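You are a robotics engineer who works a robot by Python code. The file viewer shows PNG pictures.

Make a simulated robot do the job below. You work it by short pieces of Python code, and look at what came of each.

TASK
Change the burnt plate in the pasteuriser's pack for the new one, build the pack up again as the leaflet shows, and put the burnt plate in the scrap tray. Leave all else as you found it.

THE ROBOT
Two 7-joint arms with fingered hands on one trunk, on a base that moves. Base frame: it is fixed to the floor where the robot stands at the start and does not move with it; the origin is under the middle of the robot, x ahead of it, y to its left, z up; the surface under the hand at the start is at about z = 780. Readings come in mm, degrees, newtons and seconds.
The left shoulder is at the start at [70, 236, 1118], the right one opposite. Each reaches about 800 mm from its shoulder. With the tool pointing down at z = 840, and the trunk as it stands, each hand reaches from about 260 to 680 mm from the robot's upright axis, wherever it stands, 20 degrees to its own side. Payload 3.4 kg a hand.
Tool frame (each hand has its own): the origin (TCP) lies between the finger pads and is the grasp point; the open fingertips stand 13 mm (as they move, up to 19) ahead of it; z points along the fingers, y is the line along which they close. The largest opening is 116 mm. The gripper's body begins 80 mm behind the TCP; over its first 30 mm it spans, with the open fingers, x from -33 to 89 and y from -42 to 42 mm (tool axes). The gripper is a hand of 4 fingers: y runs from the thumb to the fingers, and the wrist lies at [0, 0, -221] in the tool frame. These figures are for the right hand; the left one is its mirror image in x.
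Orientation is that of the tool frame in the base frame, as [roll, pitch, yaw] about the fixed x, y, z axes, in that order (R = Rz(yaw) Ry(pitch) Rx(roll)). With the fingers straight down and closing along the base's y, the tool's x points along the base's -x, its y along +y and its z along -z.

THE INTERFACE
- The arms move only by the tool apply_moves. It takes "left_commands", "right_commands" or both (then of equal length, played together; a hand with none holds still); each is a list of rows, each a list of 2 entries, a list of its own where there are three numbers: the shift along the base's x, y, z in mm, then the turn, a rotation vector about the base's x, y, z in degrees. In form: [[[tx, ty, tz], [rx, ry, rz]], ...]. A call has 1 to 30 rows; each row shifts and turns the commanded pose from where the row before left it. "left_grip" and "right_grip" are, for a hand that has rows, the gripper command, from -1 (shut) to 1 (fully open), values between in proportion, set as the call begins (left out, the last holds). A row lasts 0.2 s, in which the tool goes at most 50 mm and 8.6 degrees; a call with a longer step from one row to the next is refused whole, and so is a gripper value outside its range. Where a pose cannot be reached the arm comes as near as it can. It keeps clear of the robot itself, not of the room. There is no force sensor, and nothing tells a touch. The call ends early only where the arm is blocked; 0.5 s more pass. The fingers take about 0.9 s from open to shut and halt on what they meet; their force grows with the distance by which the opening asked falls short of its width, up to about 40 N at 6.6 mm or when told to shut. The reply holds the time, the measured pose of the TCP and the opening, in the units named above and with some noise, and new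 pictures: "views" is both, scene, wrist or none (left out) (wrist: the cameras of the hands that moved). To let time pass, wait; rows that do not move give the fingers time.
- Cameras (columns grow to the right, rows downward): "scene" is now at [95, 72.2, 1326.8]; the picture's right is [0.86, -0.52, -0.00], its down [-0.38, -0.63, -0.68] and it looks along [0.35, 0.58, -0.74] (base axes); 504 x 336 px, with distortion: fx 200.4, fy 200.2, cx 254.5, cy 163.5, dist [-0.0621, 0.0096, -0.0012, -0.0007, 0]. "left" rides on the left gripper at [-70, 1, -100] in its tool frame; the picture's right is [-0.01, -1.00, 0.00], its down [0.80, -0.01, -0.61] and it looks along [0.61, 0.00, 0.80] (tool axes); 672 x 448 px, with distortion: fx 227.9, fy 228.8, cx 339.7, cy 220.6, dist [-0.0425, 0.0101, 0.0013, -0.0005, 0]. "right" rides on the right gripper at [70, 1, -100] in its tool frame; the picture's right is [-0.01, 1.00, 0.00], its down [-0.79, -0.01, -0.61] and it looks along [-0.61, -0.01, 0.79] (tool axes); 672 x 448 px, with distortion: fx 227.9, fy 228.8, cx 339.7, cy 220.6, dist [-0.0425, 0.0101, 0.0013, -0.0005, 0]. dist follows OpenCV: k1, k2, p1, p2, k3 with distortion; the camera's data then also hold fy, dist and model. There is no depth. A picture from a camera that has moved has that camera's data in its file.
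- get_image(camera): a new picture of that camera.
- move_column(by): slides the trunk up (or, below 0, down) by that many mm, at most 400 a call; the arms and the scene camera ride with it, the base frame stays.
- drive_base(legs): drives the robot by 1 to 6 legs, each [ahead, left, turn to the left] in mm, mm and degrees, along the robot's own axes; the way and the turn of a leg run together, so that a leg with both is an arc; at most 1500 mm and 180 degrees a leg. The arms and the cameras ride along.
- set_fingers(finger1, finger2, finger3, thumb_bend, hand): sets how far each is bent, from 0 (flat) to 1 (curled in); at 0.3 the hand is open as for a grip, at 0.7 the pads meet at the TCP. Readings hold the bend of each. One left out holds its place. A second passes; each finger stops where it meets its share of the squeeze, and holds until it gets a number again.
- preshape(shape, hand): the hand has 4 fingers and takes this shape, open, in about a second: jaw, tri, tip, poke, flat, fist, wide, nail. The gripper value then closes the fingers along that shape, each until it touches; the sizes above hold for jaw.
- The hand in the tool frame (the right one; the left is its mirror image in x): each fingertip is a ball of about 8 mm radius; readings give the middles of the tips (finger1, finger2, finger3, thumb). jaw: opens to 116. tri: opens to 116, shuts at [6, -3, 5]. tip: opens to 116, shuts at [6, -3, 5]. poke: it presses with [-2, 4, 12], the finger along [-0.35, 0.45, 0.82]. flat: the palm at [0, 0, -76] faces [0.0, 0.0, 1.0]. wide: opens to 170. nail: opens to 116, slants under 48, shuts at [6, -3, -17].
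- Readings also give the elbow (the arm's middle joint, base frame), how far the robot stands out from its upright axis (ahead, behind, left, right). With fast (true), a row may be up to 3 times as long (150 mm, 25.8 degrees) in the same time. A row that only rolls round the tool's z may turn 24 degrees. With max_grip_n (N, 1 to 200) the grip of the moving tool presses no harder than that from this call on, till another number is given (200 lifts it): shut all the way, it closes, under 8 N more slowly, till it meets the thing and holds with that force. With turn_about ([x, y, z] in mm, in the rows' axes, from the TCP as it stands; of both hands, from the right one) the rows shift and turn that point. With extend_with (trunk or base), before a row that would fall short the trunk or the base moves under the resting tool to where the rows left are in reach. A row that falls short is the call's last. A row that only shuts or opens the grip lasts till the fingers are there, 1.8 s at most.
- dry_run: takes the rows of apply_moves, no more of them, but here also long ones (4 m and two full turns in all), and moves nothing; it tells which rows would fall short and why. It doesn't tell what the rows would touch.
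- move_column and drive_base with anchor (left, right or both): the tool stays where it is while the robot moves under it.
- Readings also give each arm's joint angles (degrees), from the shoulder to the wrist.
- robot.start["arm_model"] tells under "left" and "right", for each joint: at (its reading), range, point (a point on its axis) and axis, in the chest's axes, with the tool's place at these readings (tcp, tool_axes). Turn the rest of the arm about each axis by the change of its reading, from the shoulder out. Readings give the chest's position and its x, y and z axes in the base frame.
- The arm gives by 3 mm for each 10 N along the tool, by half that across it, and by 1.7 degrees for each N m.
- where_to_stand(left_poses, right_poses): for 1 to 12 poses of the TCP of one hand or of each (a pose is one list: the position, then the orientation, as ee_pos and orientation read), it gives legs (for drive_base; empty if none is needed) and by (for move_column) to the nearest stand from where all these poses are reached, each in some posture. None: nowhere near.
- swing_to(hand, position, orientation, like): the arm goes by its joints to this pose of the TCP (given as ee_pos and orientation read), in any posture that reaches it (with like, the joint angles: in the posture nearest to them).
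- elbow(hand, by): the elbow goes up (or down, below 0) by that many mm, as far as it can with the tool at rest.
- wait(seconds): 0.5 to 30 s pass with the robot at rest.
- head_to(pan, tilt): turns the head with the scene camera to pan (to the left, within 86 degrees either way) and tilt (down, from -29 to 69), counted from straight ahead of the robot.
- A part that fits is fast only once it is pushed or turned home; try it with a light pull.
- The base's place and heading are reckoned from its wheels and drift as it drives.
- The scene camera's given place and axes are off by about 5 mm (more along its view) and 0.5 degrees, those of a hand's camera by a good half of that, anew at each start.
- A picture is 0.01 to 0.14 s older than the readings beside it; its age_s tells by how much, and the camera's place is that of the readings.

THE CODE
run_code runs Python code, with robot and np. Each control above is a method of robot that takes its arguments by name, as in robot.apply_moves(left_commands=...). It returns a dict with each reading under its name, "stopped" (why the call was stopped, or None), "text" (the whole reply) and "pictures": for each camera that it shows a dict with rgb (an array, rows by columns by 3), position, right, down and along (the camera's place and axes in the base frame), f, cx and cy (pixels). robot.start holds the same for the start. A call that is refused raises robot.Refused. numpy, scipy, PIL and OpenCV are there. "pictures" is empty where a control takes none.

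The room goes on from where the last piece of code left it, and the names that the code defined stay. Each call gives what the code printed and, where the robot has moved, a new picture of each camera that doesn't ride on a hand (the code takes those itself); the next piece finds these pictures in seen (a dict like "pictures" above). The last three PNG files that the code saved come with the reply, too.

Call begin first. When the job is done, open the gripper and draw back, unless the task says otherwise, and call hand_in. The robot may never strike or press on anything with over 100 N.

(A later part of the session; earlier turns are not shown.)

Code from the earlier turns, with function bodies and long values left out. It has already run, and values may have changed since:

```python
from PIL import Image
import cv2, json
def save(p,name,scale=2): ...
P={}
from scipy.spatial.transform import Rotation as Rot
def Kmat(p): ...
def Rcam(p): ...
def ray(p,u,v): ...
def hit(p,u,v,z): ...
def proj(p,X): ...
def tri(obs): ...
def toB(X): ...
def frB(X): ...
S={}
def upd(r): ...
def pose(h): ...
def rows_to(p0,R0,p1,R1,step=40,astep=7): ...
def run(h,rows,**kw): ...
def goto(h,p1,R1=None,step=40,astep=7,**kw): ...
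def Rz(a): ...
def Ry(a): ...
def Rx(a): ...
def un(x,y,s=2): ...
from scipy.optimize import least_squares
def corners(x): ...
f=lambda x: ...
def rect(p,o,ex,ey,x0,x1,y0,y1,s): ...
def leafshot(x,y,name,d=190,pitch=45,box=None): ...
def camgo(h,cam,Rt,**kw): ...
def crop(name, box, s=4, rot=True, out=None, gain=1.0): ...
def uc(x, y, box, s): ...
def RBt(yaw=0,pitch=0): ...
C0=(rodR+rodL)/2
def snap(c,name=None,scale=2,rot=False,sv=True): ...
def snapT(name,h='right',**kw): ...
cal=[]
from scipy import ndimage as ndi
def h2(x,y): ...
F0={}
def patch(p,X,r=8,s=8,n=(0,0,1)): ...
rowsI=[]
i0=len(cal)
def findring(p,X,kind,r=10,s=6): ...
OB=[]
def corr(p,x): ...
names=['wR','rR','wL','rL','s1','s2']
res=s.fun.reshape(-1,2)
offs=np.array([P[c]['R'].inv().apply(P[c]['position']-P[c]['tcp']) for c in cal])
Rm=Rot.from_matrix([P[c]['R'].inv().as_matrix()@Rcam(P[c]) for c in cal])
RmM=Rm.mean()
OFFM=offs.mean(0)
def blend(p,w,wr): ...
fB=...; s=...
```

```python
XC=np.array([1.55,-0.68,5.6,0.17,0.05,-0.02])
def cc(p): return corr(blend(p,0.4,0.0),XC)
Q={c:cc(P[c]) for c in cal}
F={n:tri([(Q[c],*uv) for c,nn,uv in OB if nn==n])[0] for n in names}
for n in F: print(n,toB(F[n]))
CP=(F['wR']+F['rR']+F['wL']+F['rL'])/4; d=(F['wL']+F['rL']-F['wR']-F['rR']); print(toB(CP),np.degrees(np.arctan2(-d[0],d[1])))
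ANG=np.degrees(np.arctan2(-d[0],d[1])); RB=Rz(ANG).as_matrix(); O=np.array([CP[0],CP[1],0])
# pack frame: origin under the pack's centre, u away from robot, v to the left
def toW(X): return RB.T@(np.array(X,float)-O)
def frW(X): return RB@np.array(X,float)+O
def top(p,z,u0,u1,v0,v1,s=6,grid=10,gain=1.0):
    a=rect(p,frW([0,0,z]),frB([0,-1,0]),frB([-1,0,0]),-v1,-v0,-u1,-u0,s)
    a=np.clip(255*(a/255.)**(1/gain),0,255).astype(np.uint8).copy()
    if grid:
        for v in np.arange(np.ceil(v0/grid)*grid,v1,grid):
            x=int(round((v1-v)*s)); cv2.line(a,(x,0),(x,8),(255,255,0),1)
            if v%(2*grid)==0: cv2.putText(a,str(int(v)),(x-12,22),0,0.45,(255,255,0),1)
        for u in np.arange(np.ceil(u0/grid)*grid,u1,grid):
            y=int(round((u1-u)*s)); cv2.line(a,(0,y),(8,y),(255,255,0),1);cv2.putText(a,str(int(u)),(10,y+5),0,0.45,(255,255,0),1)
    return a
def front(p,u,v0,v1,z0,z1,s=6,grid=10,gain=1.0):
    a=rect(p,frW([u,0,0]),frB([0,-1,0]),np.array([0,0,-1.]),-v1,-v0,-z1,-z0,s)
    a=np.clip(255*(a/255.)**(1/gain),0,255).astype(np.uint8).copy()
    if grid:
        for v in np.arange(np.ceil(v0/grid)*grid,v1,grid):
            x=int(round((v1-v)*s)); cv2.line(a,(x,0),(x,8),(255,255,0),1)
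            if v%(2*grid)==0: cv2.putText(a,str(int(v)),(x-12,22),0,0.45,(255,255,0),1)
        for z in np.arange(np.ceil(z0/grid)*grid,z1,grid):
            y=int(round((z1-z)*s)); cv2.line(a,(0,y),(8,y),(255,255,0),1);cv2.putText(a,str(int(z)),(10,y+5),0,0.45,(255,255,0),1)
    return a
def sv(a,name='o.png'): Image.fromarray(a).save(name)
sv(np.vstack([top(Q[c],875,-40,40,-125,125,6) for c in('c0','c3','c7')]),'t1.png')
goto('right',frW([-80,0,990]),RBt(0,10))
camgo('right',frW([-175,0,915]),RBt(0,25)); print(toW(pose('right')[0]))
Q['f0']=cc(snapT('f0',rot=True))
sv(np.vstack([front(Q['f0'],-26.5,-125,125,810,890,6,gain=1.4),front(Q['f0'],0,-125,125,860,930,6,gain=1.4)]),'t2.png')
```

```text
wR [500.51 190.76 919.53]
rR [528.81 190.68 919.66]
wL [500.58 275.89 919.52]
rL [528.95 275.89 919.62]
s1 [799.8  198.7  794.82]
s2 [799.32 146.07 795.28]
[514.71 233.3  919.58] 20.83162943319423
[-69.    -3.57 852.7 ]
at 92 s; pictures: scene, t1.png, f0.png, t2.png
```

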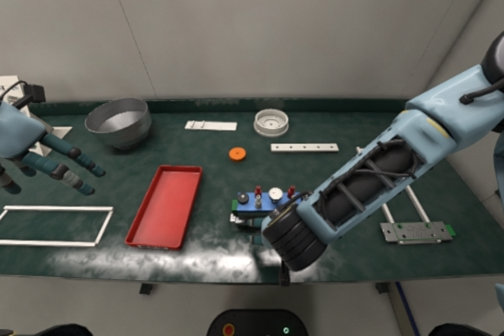

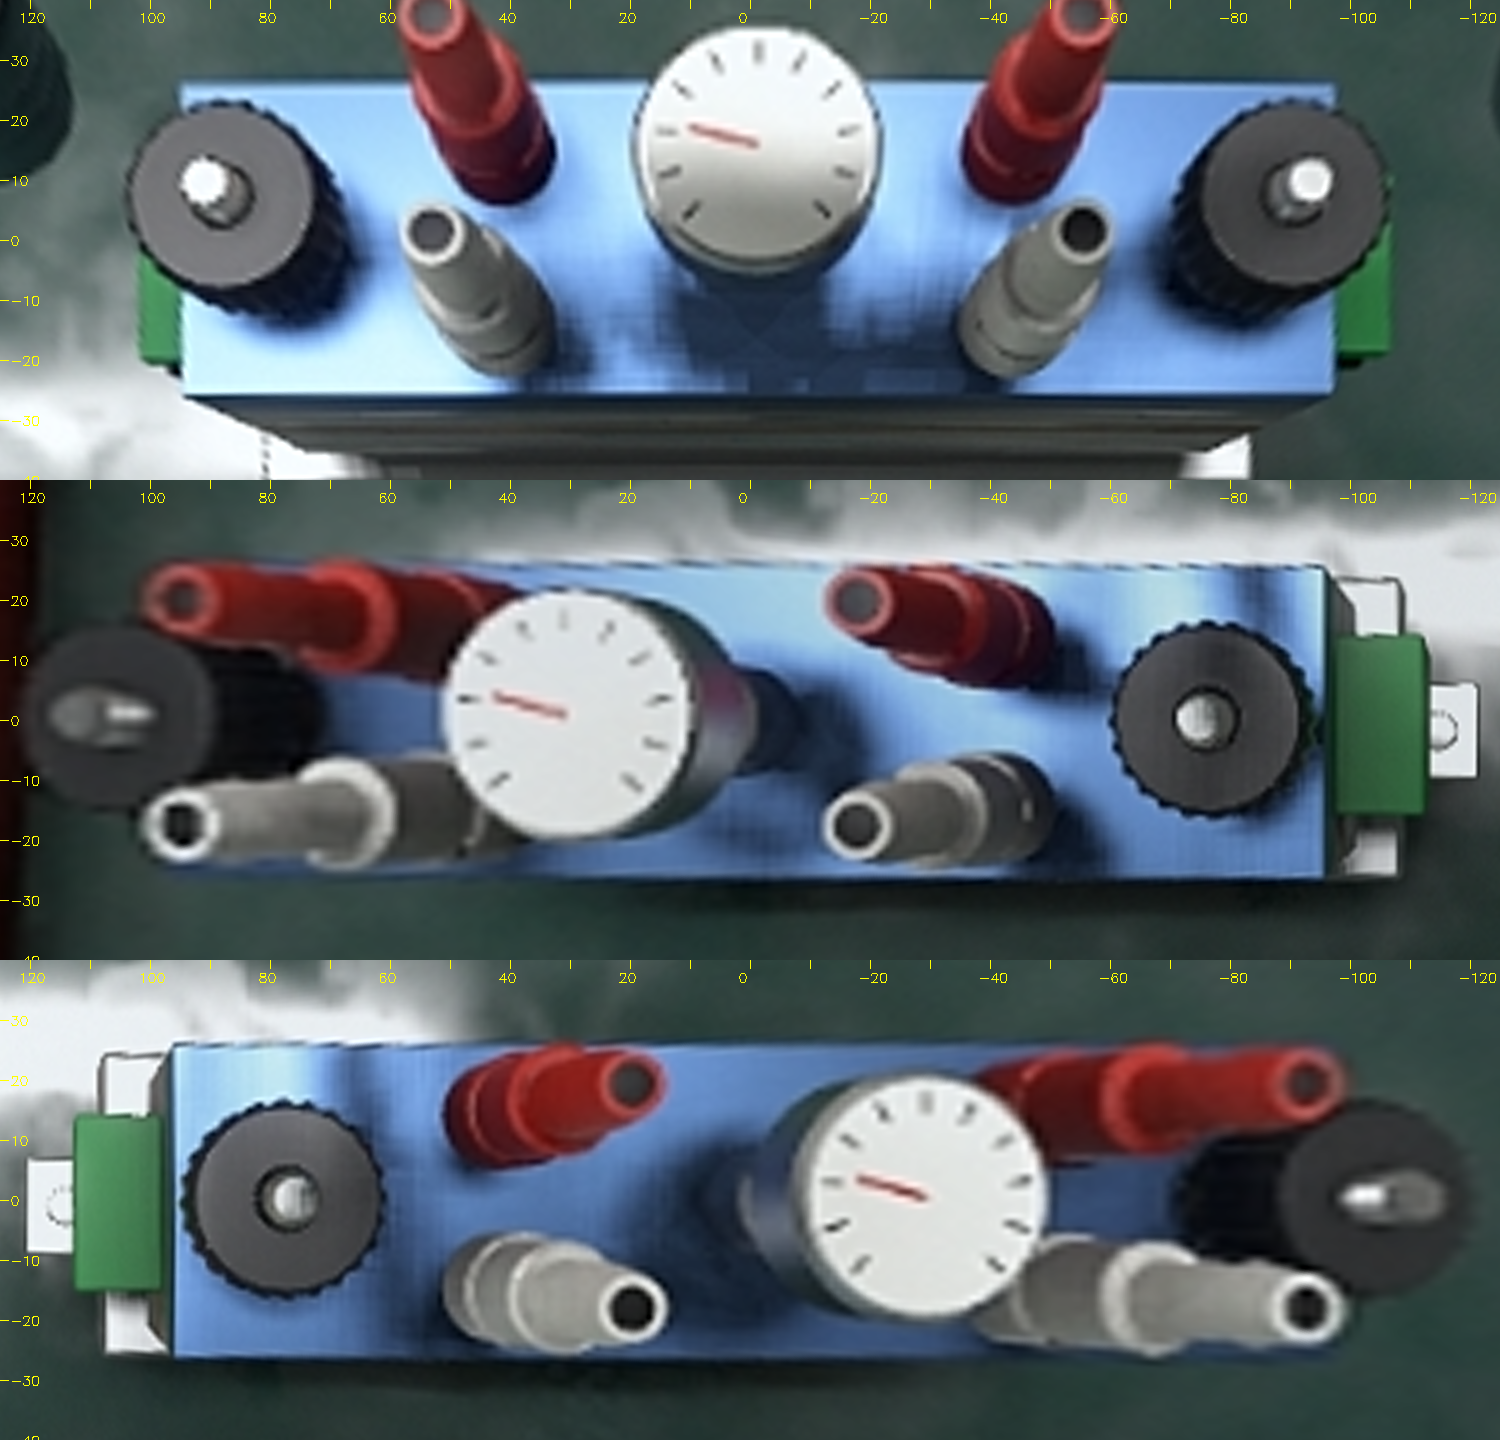

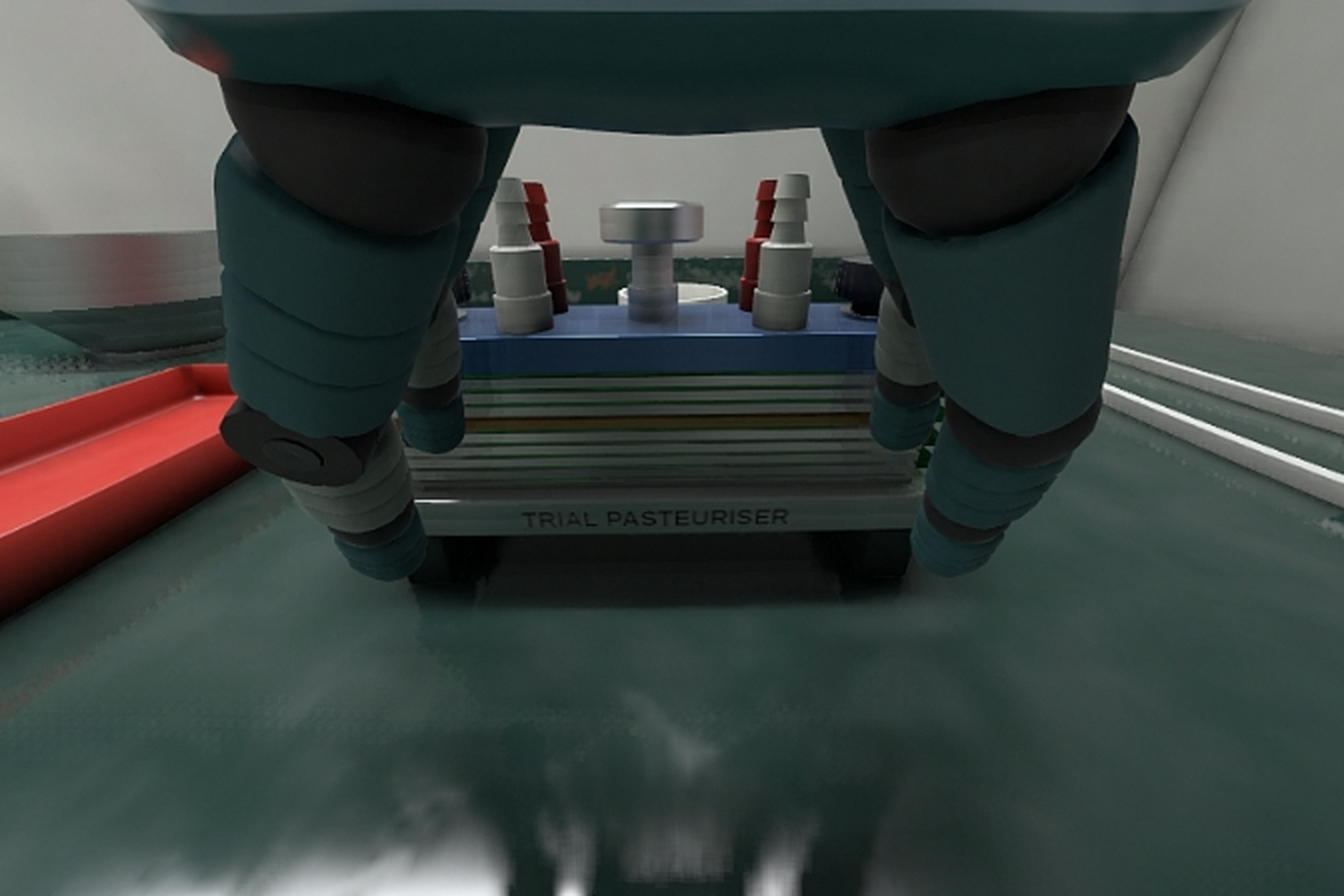

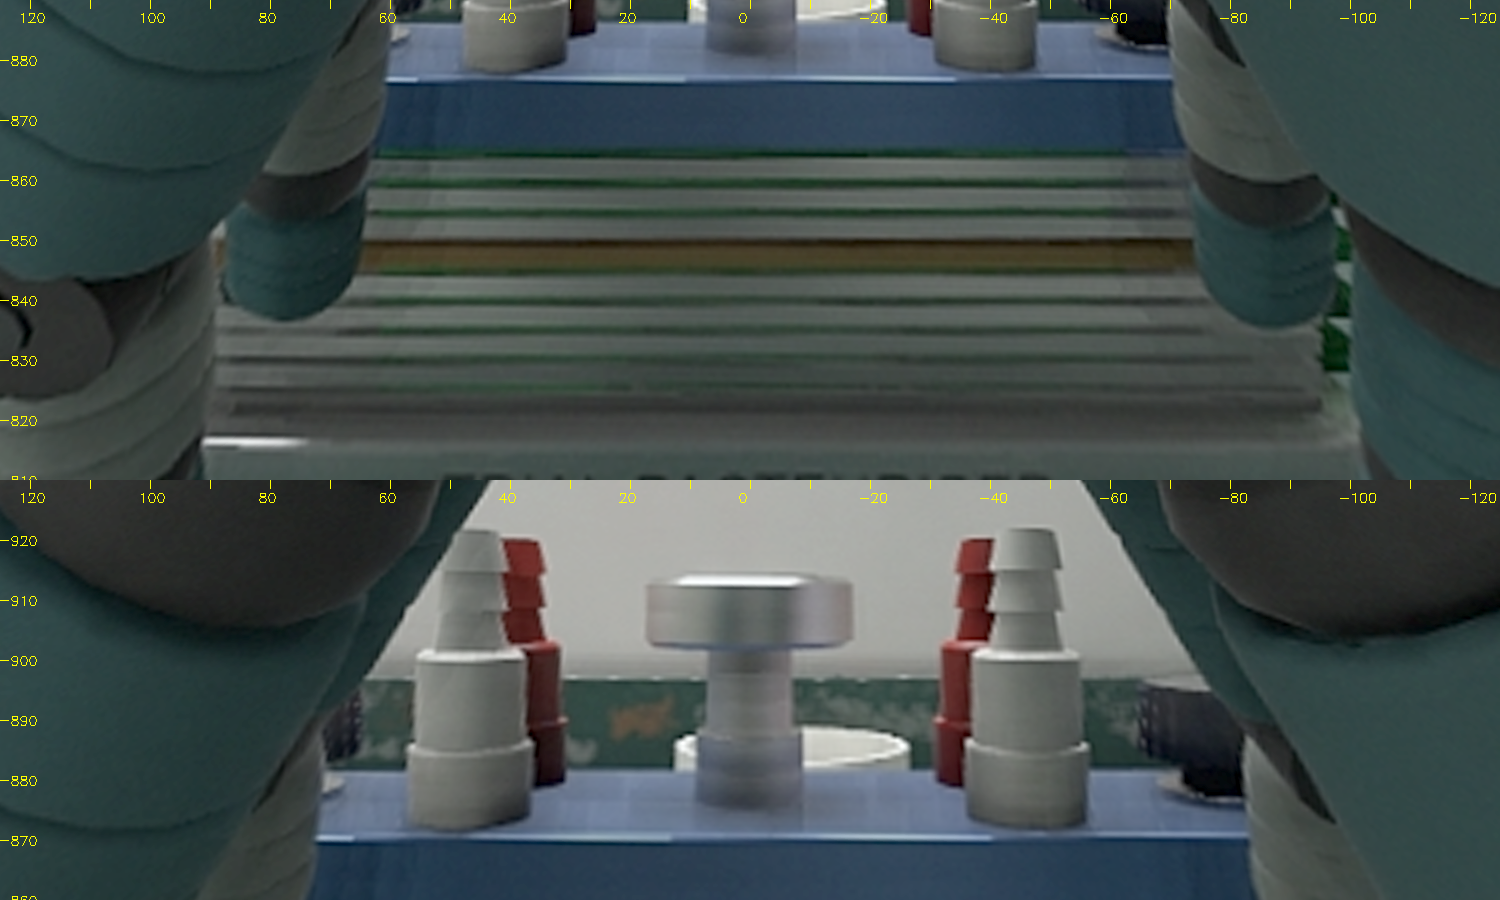

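```python
goto('right',frW([-90,0,990]),RBt(0,10))
goto('right',frW([-60,-120,1000]),RBt(0,0))
def grip(h,g,n=1,**kw):
    return upd(robot.apply_moves(**{h+'_commands':[[[0,0,0],[0,0,0]]]*n,h+'_grip':g},**kw))
upd(robot.head_to(pan=-25,tilt=42))
ims=[];ims2=[]
for sh in ['jaw','tri','tip','nail']:
    upd(robot.preshape(shape=sh,hand='right'))
    print(sh,S['right_grip_width'],S['right_fingertips'])
    for g in(-0.2,-0.5):
        grip('right',g); print('  ',g,S['right_grip_width'],S['right_fingertips'],S['right_bend'])
    ims.append(snap('right')['rgb']); ims2.append(snap('scene')['rgb'])
sv(np.vstack([np.hstack(ims[:2]),np.hstack(ims[2:])]),'t1.png')
a=np.hstack([i[40:260,170:340] for i in ims2]); sv(cv2.resize(a,None,fx=2.5,fy=2.5,interpolation=cv2.INTER_CUBIC),'t2.png')
```

```text
jaw 115.8 [[18.7, 65.5, 4.1], [-19.3, 65.6, 5.0], [-18.9, -66.1, 5.1], [19.3, -65.6, 5.1]]
   -0.2 46.9 [[18.4, 31.6, 4.4], [-19.1, 30.6, 4.3], [-19.1, -31.3, 5.1], [19.5, -31.1, 3.6]] [0.54, 0.54, 0.54, 0.54]
   -0.5 27.5 [[18.9, 21.0, 3.7], [-18.5, 20.9, 4.1], [-19.0, -22.5, 4.1], [18.2, -22.1, 5.4]] [0.61, 0.61, 0.61, 0.61]
tri 114.6 [[18.7, 64.4, 4.3], [-19.2, 64.9, 4.9], [-18.8, -65.8, 4.5], [19.2, -65.3, 5.0]]
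   -0.2 45.7 [[18.6, 29.7, 5.5], [-18.8, 31.2, 4.5], [-18.8, -29.7, 3.9], [19.5, -30.7, 4.8]] [0.54, 0.54, 0.55, 0.54]
   -0.5 28.0 [[18.9, 22.3, 4.2], [-19.4, 21.3, 3.9], [-18.7, -20.4, 4.2], [19.1, -22.3, 4.1]] [0.61, 0.61, 0.61, 0.61]
tip 114.6 [[18.7, 65.0, 4.9], [-19.2, 65.0, 5.5], [-18.7, -63.5, 5.0], [19.4, -65.0, 5.2]]
   -0.2 45.7 [[18.9, 31.0, 5.5], [-18.4, 30.6, 5.0], [-19.5, -31.0, 4.4], [18.7, -31.3, 5.5]] [0.54, 0.54, 0.54, 0.54]
   -0.5 29.1 [[18.4, 20.7, 4.2], [-18.9, 22.0, 3.7], [-19.1, -21.0, 4.1], [18.8, -21.8, 4.9]] [0.61, 0.61, 0.61, 0.6]
nail 115.2 [[18.3, 65.8, 4.6], [-18.4, 65.3, 4.9], [-19.1, -65.2, 5.2], [19.3, -64.7, 5.1]]
   -0.2 46.5 [[18.9, 27.5, -14.2], [-19.1, 27.9, -14.3], [-19.5, -26.4, -13.7], [19.1, -28.0, -13.8]] [0.59, 0.59, 0.59, 0.48]
   -0.5 28.0 [[18.5, 22.0, -17.4], [-19.2, 22.0, -16.9], [-18.9, -20.6, -18.6], [19.2, -21.7, -17.1]] [0.65, 0.64, 0.65, 0.48]
at 113 s; pictures: scene, t1.png, t2.png
```

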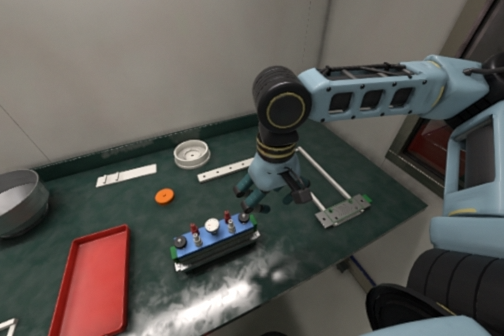

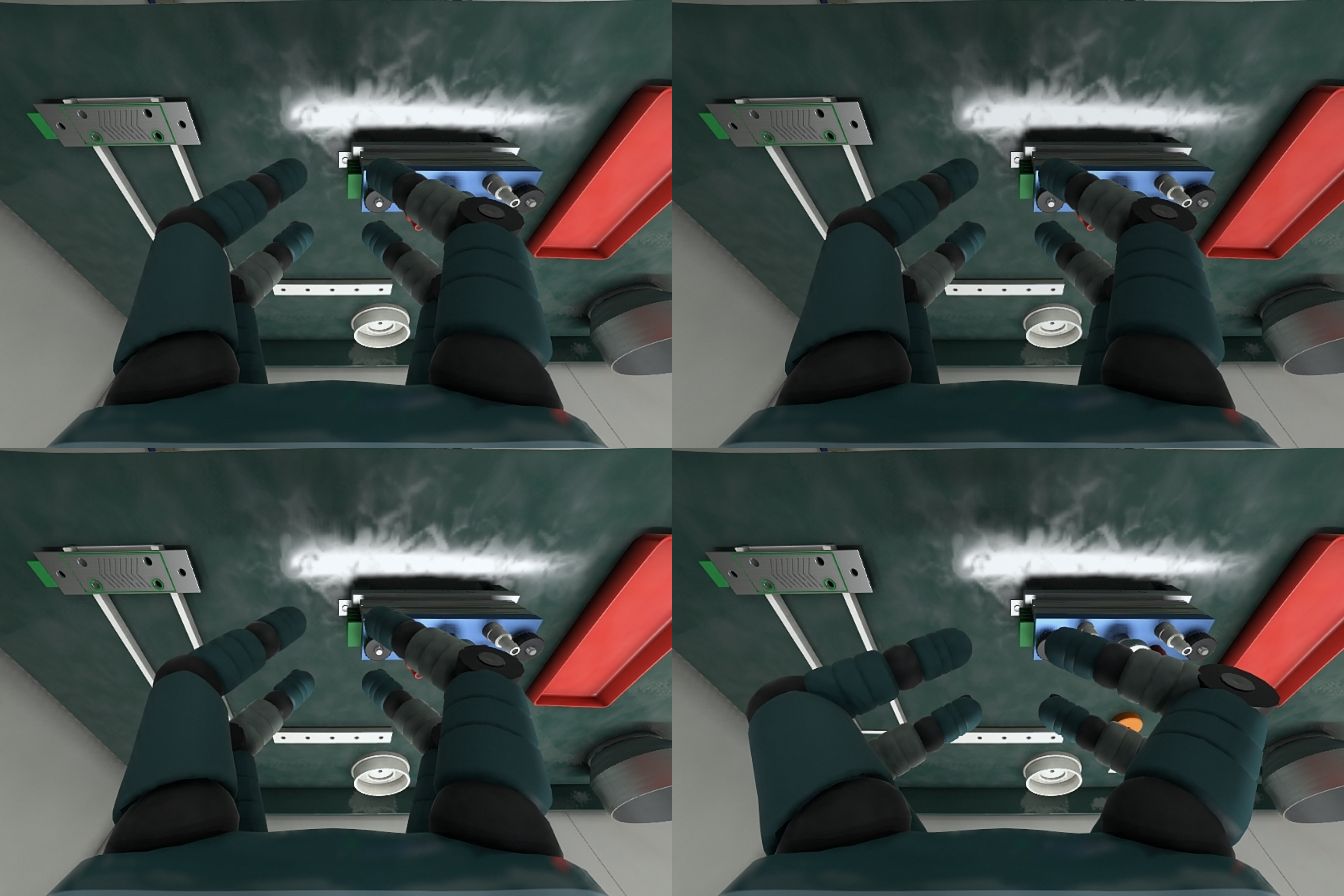

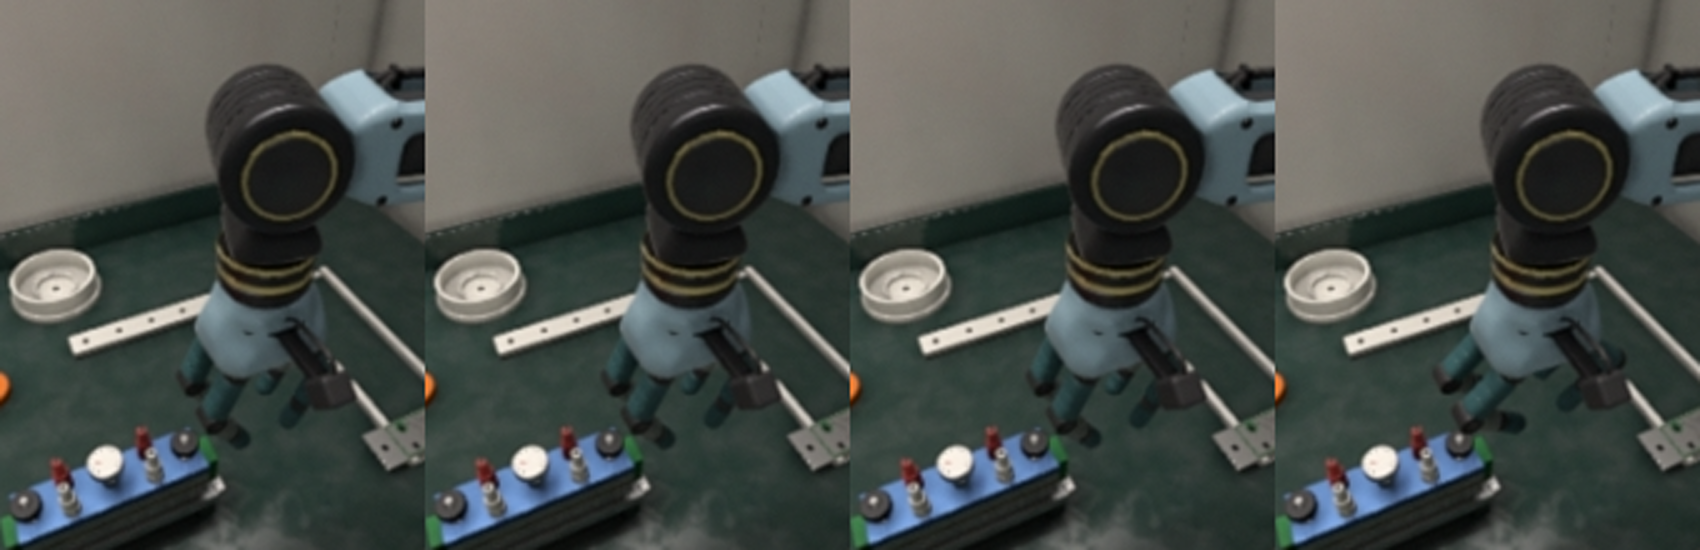

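```python
upd(robot.preshape(shape='jaw',hand='right'))
upd(robot.head_to(pan=0,tilt=50))
goto('right',frW([-110,-80,990]),RBt(0,25))
camgo('right',frW([-190,-80,925]),RBt(0,35)); print(toW(pose('right')[0]))
Q['f1']=cc(snapT('f1',rot=True))
sv(front(Q['f1'],0,-125,-30,850,930,12,gain=1.8),'t2.png')
sv(np.vstack([np.hstack([top(Q[c],z,-20,20,-100,-60,7,gain=1.4) for c in('c0','c2','c4','c6','c10')]) for z in(895,902)]+[np.hstack([top(Q[c],z,-20,20,60,100,7,gain=1.4) for c in('c0','c2','c4','c6','c10')]) for z in(895,902)]),'t1.png')
```

```text
right err [31.54 -9.58  5.4 ] [-4.59 11.84 -0.16]
right err [ -0.55 -19.39 108.76] [-8.13 21.19 -0.17]
[-82.71 -98.93 992.  ]
at 116 s; pictures: scene, f1.png, t2.png, t1.png
```

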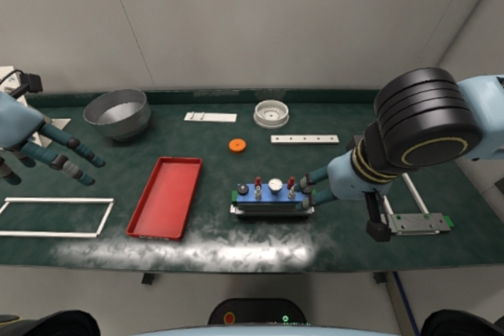

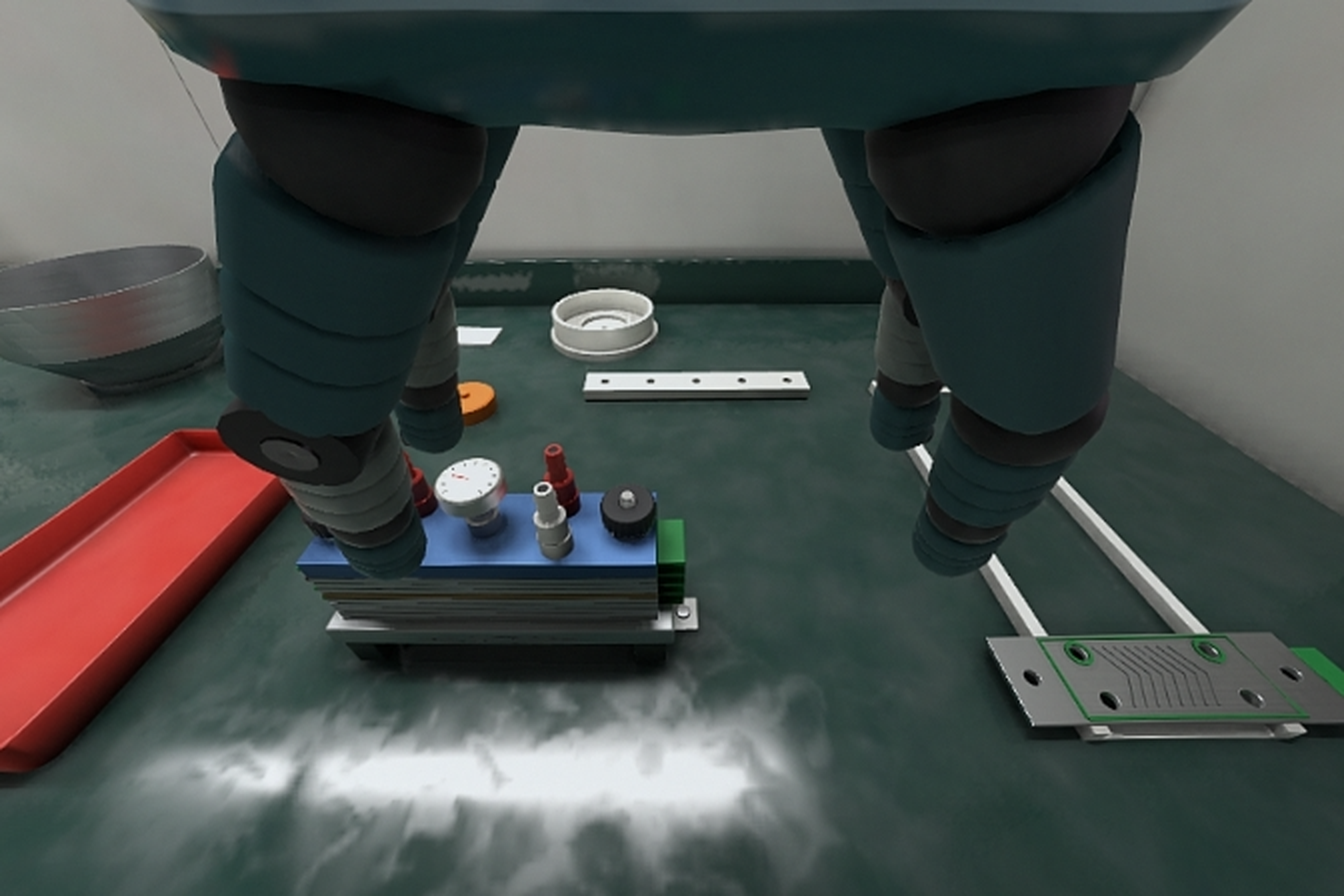

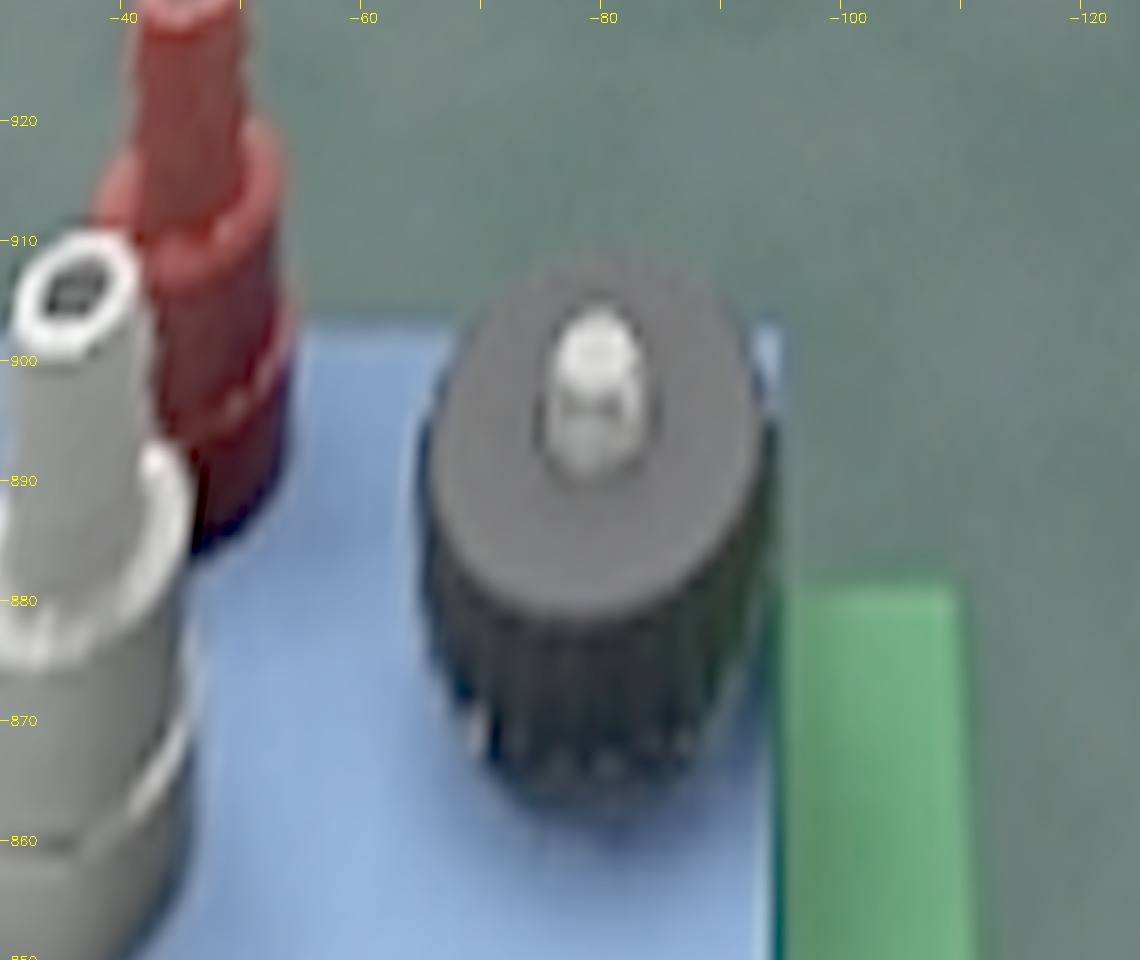

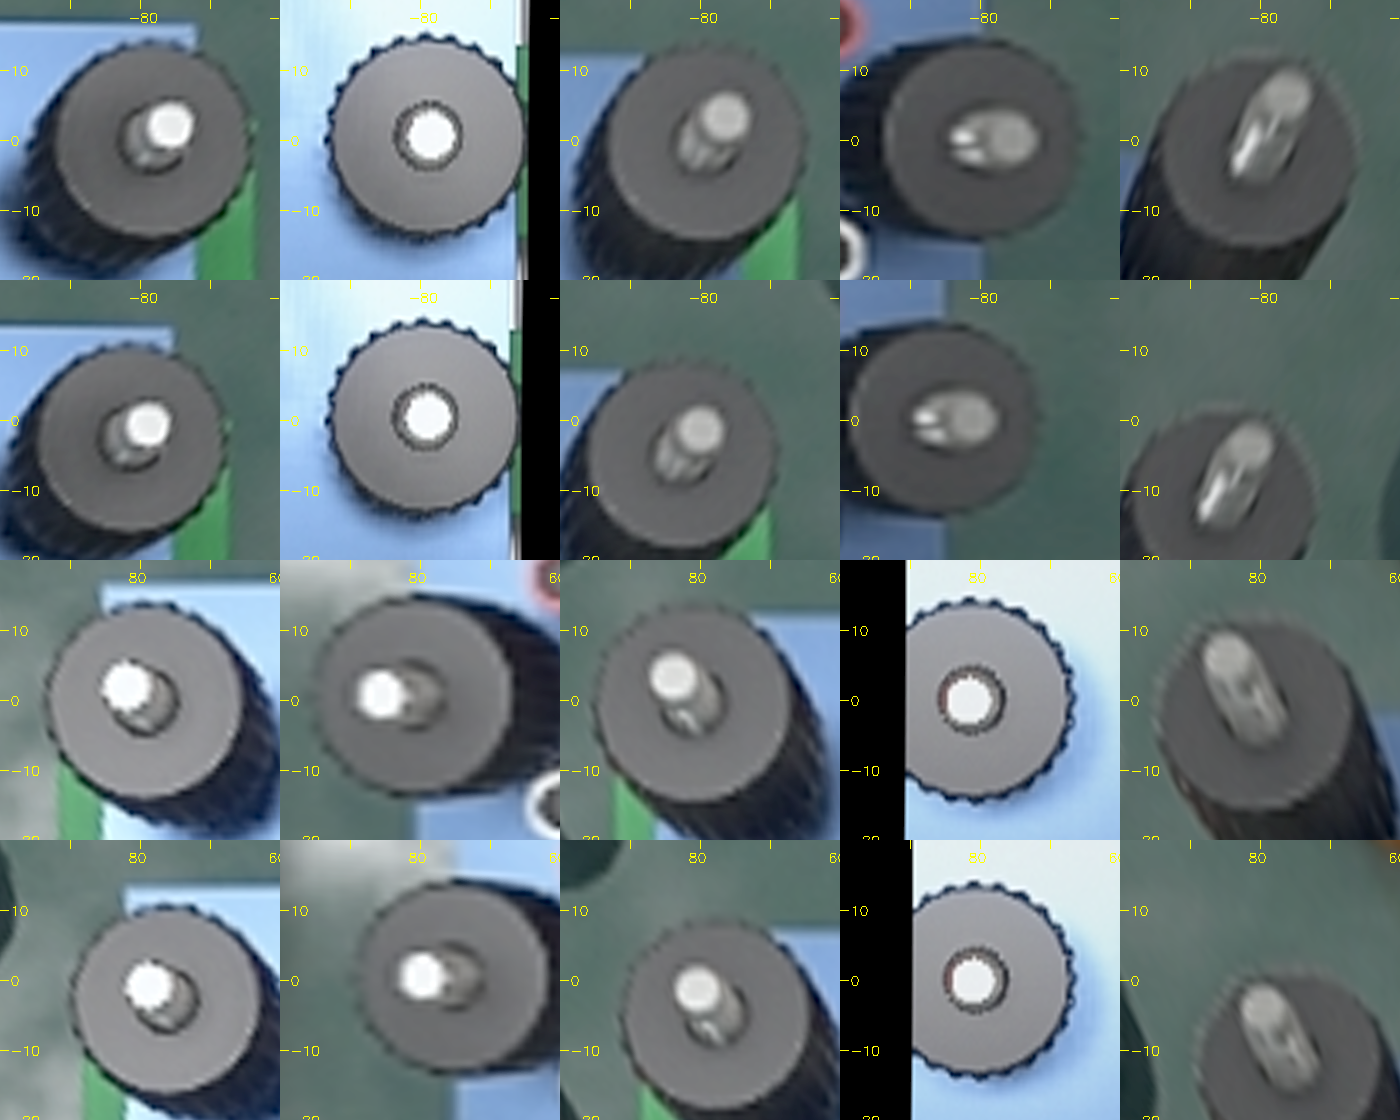

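```python
CMD={}
def sync(h='right'):
    p,R=pose(h)
    if h=='right':
        q=snap(h); Rc=Rot.from_matrix(Rcam(q))*RmM.inv()
        p=0.35*p+0.65*(q['position']-Rc.apply(OFFM)); R=Rc*Rot.from_rotvec(0.4*(Rc.inv()*R).as_rotvec())
    return p,R
class Short(Exception): pass
def mv(p1=None,R1=None,h='right',step=40,astep=7,k=0.0,tol=4,pad=0,**kw):
    """move to pack-frame point p1 with orientation R1, tracking the commanded pose"""
    p0,R0=CMD[h]
    p1=p0 if p1 is None else frW(p1)
    if R1 is None: R1=R0
    r=run(h,rows_to(p0,R0,p1,R1,step,astep)+[[[0,0,0],[0,0,0]]]*pad,**kw)
    return after(r,p1,R1,h,k,tol)
def after(r,p1,R1,h='right',k=0,tol=4):
    p,R=pose(h); e=p-p1; ea=(R*R1.inv()).as_rotvec(degrees=True)
    CMD[h]=(p1,R1)
    if r['stopped'] or np.linalg.norm(e)>tol or np.linalg.norm(ea)>3:
        print(r['text'][:600]); 
        if r['stopped'] or 'short' in r['text']: CMD[h]=sync(h)
        raise Short(f'err {RB.T@e} {ea}')
    if k:
        p,R=sync(h); CMD[h]=(p1+k*(p-p1),Rot.from_rotvec(k*(R*R1.inv()).as_rotvec())*R1)
    return RB.T@(p-p1),RB.T@ea
CMD['right']=sync()
def shot(name,h='right',**kw):
    Q[name]=cc(snapT(name,h,**kw)) if h=='right' else snapT(name,h,**kw); return Q[name]
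def W2(g): return g/58-1   # opening -> grip value
NR=np.array([0,-80.3]); NL=np.array([0,80.3])
def pinchpose(c,z,yaw,x=19):
    R=RBt(yaw); t=np.array([c[0],c[1],z])-RB.T@R.apply([x,0,4.6]); return t,R
print(mv([-30,-99,990],RBt(0),k=0.7))
print(mv([0,-99.3,990],RBt(-90),k=0.5,right_grip=W2(44)))
t,R=pinchpose(NR,935,-90); print(t,mv(t,R,k=0.3))
shot('n0');print(S['right_grip_width'],S['right_joint angles'])
```

```text
(array([-2.55, -0.07,  0.82]), array([ 0.  , -0.3 ,  0.07]))
(array([1.26, 0.41, 0.82]), array([-0.5 ,  0.2 ,  0.17]))
[  0.  -99.3 939.6] (array([-0.09,  0.63,  0.86]), array([0.1 , 0.  , 0.17]))
44.7 [128.5, 41.7, -122.9, 119.7, 112.3, -72.6, 66.2]
at 121 s; pictures: scene, n0.png
```

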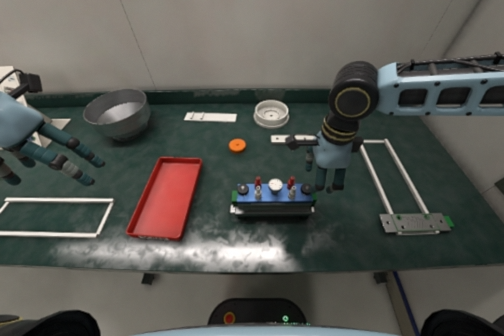

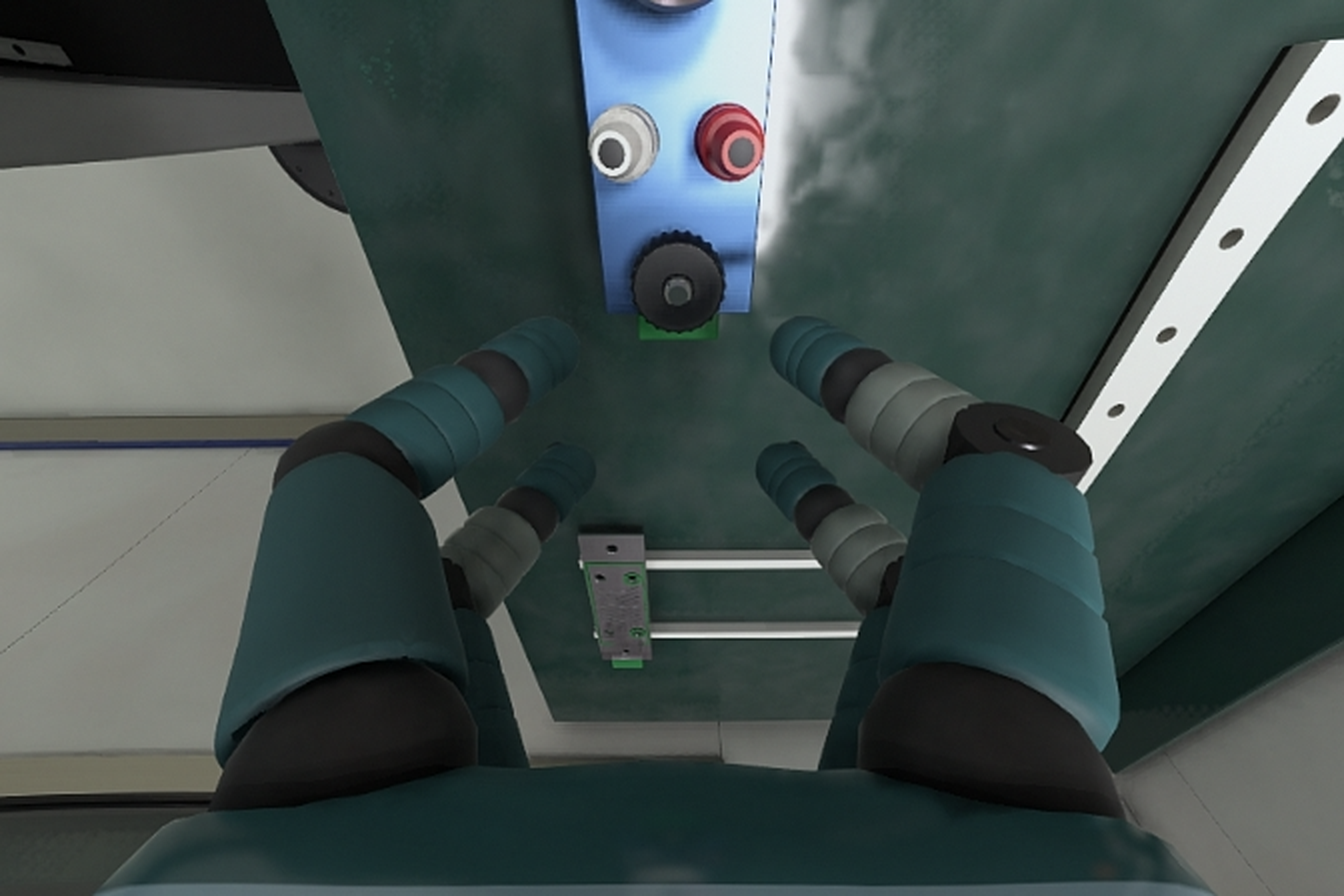

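```python
def camT():
    """calibrated camera in the tool frame"""
    p=dict(P['c0']); p['position']=OFFM.copy(); p['right'],p['down'],p['along']=RmM.as_matrix().T
    return corr(p,XC)
CT=camT(); print(CT['position'])
def circ(c,r,n=40):
    a=np.linspace(0,2*np.pi,n); return np.array([frW([c[0]+r*np.cos(t),c[1]+r*np.sin(t),c[2]]) for t in a])
def overlay(name,curves=(),box=(200,60,480,280),s=5,tips=True,out='ov.png',gain=1.4,tcurves=()):
    p=Q[name]; x0,y0,x1,y1=box
    a=np.clip(255*(p['rgb'][y0:y1,x0:x1]/255.)**(1/gain),0,255).astype(np.uint8)
    a=cv2.resize(a,None,fx=s,fy=s,interpolation=cv2.INTER_CUBIC)
    def dr(uv,col): cv2.polylines(a,[np.round(((uv-[x0,y0]+0.5)*s-0.5)*16).astype(np.int32)],False,col,1,cv2.LINE_AA,4)
    for c in curves: dr(proj(p,c),(255,255,0))
    for c in tcurves: dr(proj(CT,c),(0,255,255))
    if tips:
        for t in S['right_fingertips']:
            t=np.array(t); d=t-CT['position']; d/=np.linalg.norm(d); e1=np.cross(d,[0,1,0]);e1/=np.linalg.norm(e1);e2=np.cross(d,e1)
            dr(proj(CT,[t+8*(np.cos(b)*e1+np.sin(b)*e2) for b in np.linspace(0,2*np.pi,30)]),(255,0,255))
    if out: sv(a,out)
    return a
t,R=pinchpose(NR,889,-90); print(t,mv(t,R,step=15,k=0.3))
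shot('n0',sv=False);print(S['right_grip_width'],S['right_fingertips'])
def nutcurves(c,z=894.5): return [circ([*c,z],14),circ([*c,900.5],3.3)]+[circ([u,v,919.6],4.5) for u in(-14.2,14.2) for v in(-42.6,42.6)]
overlay('n0',nutcurves(NR))
```

```text
[ 66.74   1.75 -95.12]
[  0.  -99.3 893.6] (array([0.44, 1.05, 0.81]), array([0.1 , 0.  , 0.17]))
44.7 [[18.9, 30.6, 3.3], [-19.0, 30.2, 5.1], [-19.2, -29.6, 5.3], [19.7, -29.7, 4.6]]
at 123 s; pictures: scene, ov.png
```

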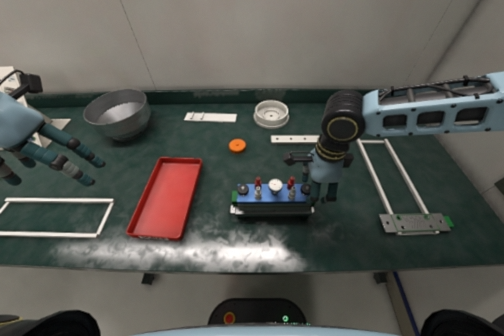

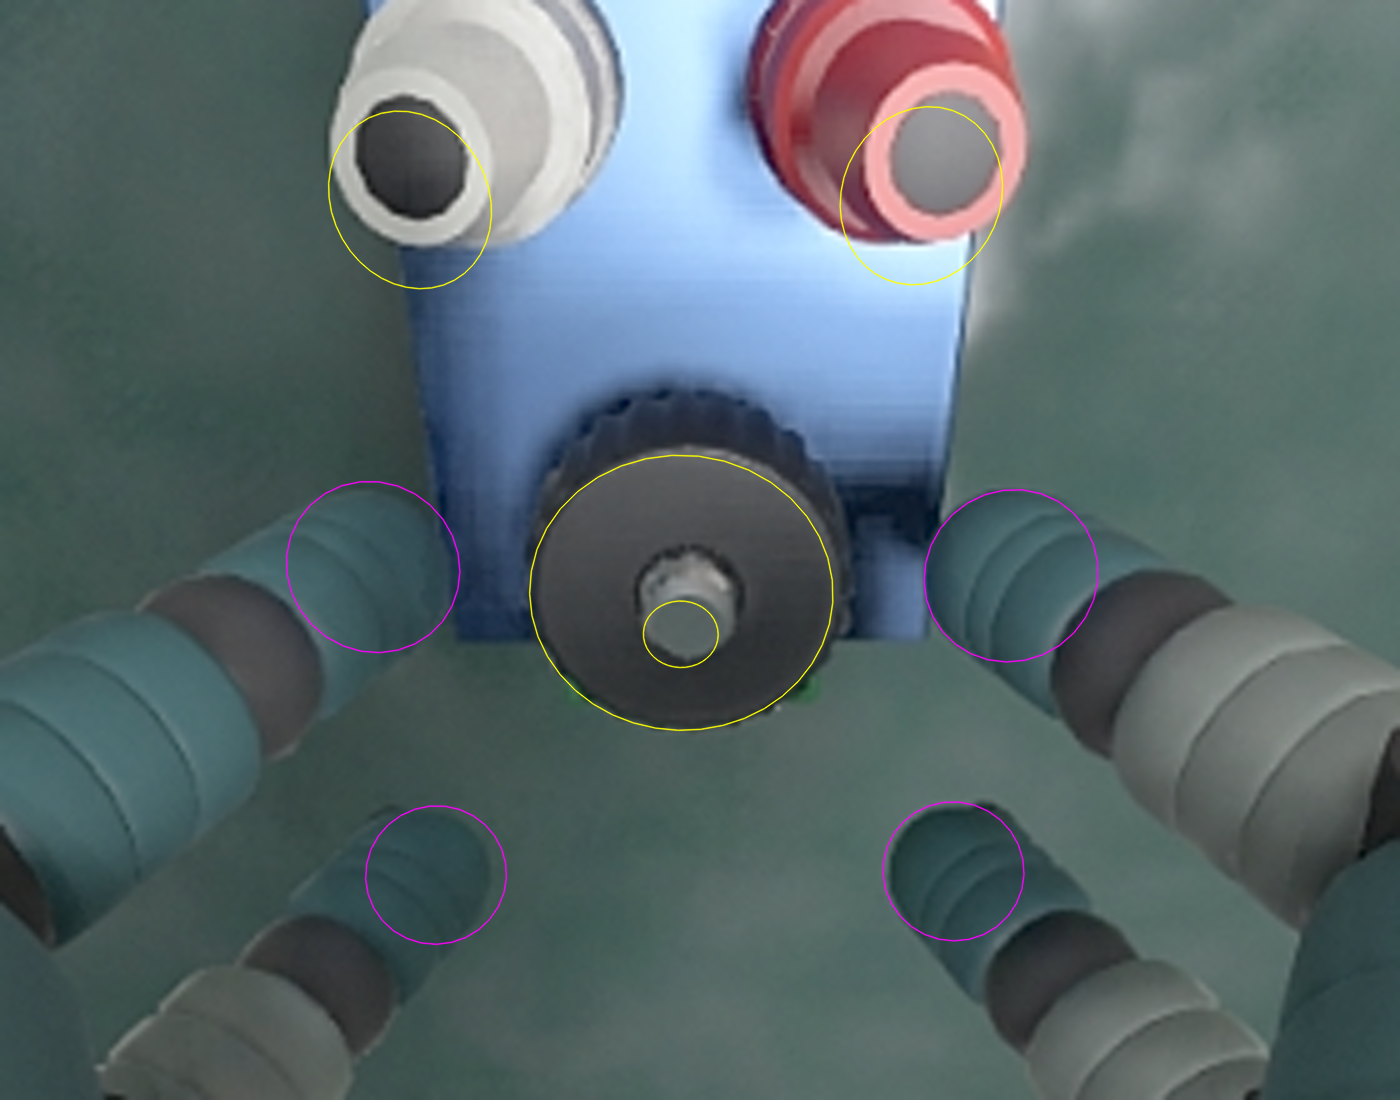

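```python
def path(poses,h='right',pre=0,pad=0,tol=4,k=0,**kw):
    p0,R0=CMD[h]; rows=[[[0,0,0],[0,0,0]]]*pre
    for t,R in poses:
        p1=frW(t); rows=rows+rows_to(p0,R0,p1,R,45,8.5); p0,R0=p1,R
    r=run(h,rows+[[[0,0,0],[0,0,0]]]*pad,**kw)
    return after(r,p0,R0,h,k,tol)
def arc(c,z0,y0,y1,z1=None,da=7.7,**kw):
    n=int(np.ceil(abs(y1-y0)/da)); z1=z0 if z1 is None else z1
    return path([pinchpose(c,z0+(z1-z0)*i/n,y0+(y1-y0)*i/n) for i in range(1,n+1)],**kw)
print(arc(NR,889,-90,-126,right_grip=W2(39),pre=1))
shot('n1',sv=False); a=overlay('n1',nutcurves(NR),box=(180,20,500,280),s=3,out=None)
grip('right',W2(20),max_grip_n=30); print(S['right_grip_width'],S['right_fingertips'],toW(pose('right')[0]),toW(CMD['right'][0]))
shot('n2',sv=False); b=overlay('n2',nutcurves(NR),box=(180,20,500,280),s=3,out=None)
sv(np.hstack([a,b]))
```

```text
(array([-1.28,  1.15, -0.2 ]), array([-0.14, -0.02, -0.13]))
22.0 [[18.9, 21.5, 3.8], [-18.8, 6.0, 0.1], [-18.8, -6.0, 0.5], [18.6, -18.6, 4.3]] [-12.69 -94.32 893.  ] [-11.17 -95.67 893.6 ]
at 126 s; pictures: scene, o.png
```

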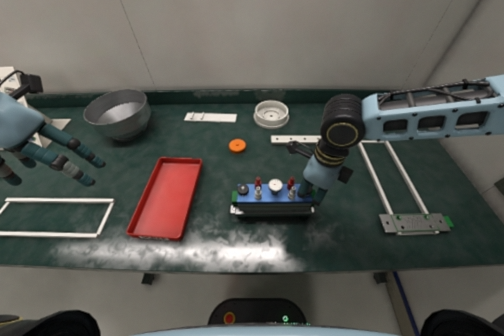

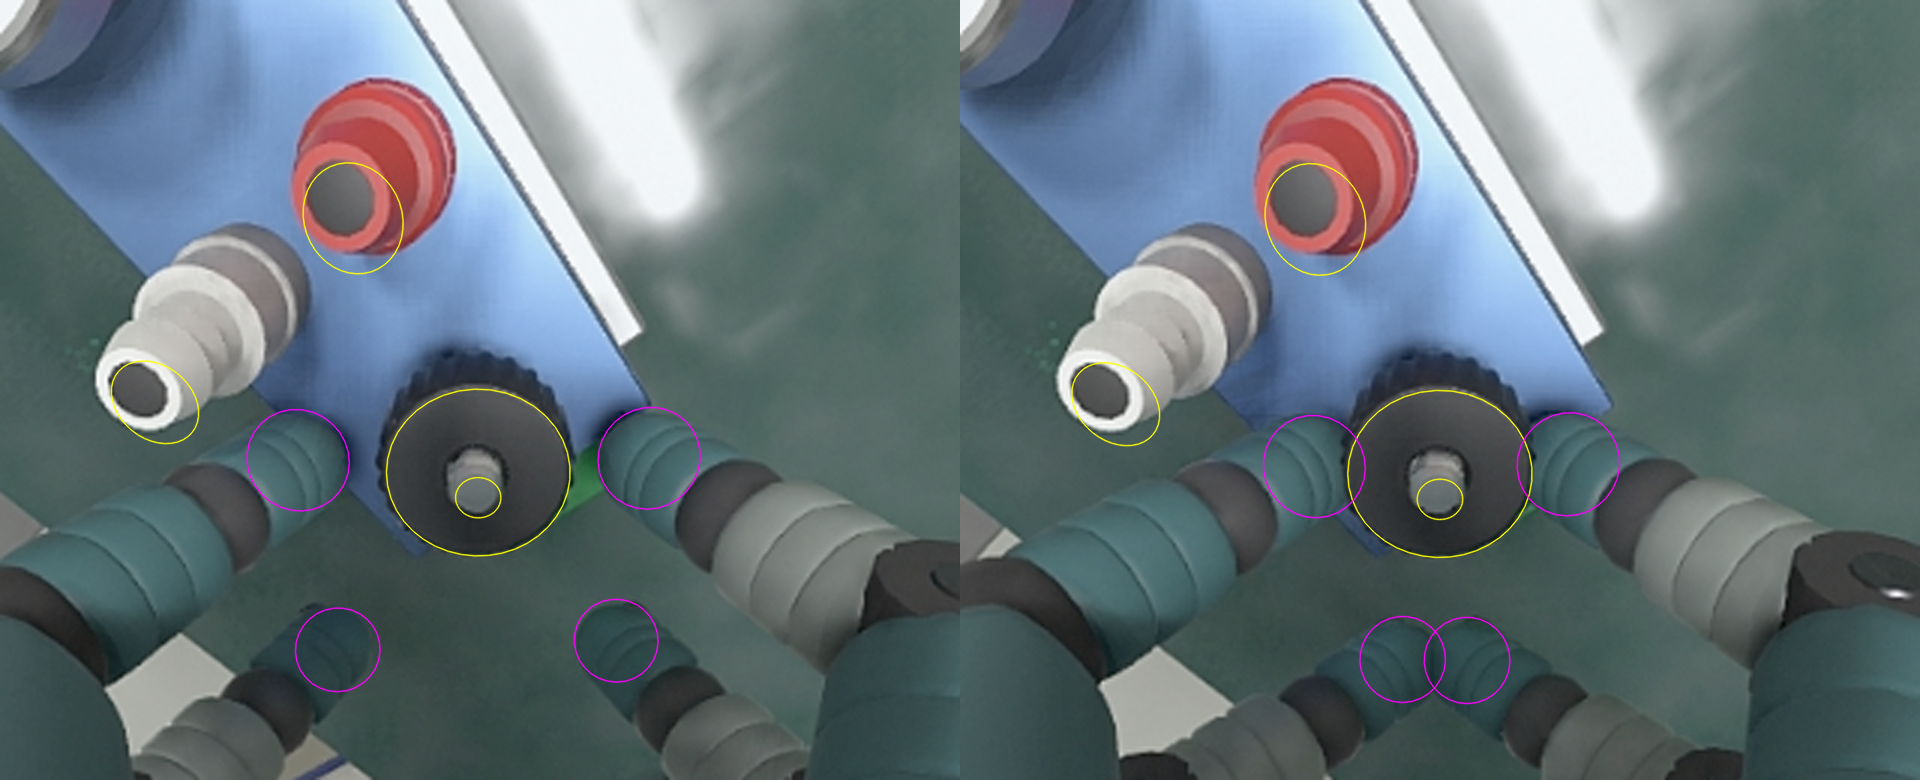

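```python
print(arc(NR,889,-126,-103.5)); print(S['right_grip_width'],S['right_fingertips'])
shot('n3',sv=False)
bx=(290,120,390,220)
a=overlay('n2',box=bx,s=7,out=None,tips=False,gain=1.8);b=overlay('n3',box=bx,s=7,out=None,tips=False,gain=1.8)
sv(np.hstack([a,b]))
```

```text
(array([-0.27,  0.98, -0.3 ]), array([-0.12, -0.07, -0.33]))
22.0 [[19.4, 19.0, 4.4], [-18.8, 6.0, 0.1], [-18.8, -6.0, 0.5], [18.6, -19.1, 3.2]]
at 128 s; pictures: scene, o.png
```

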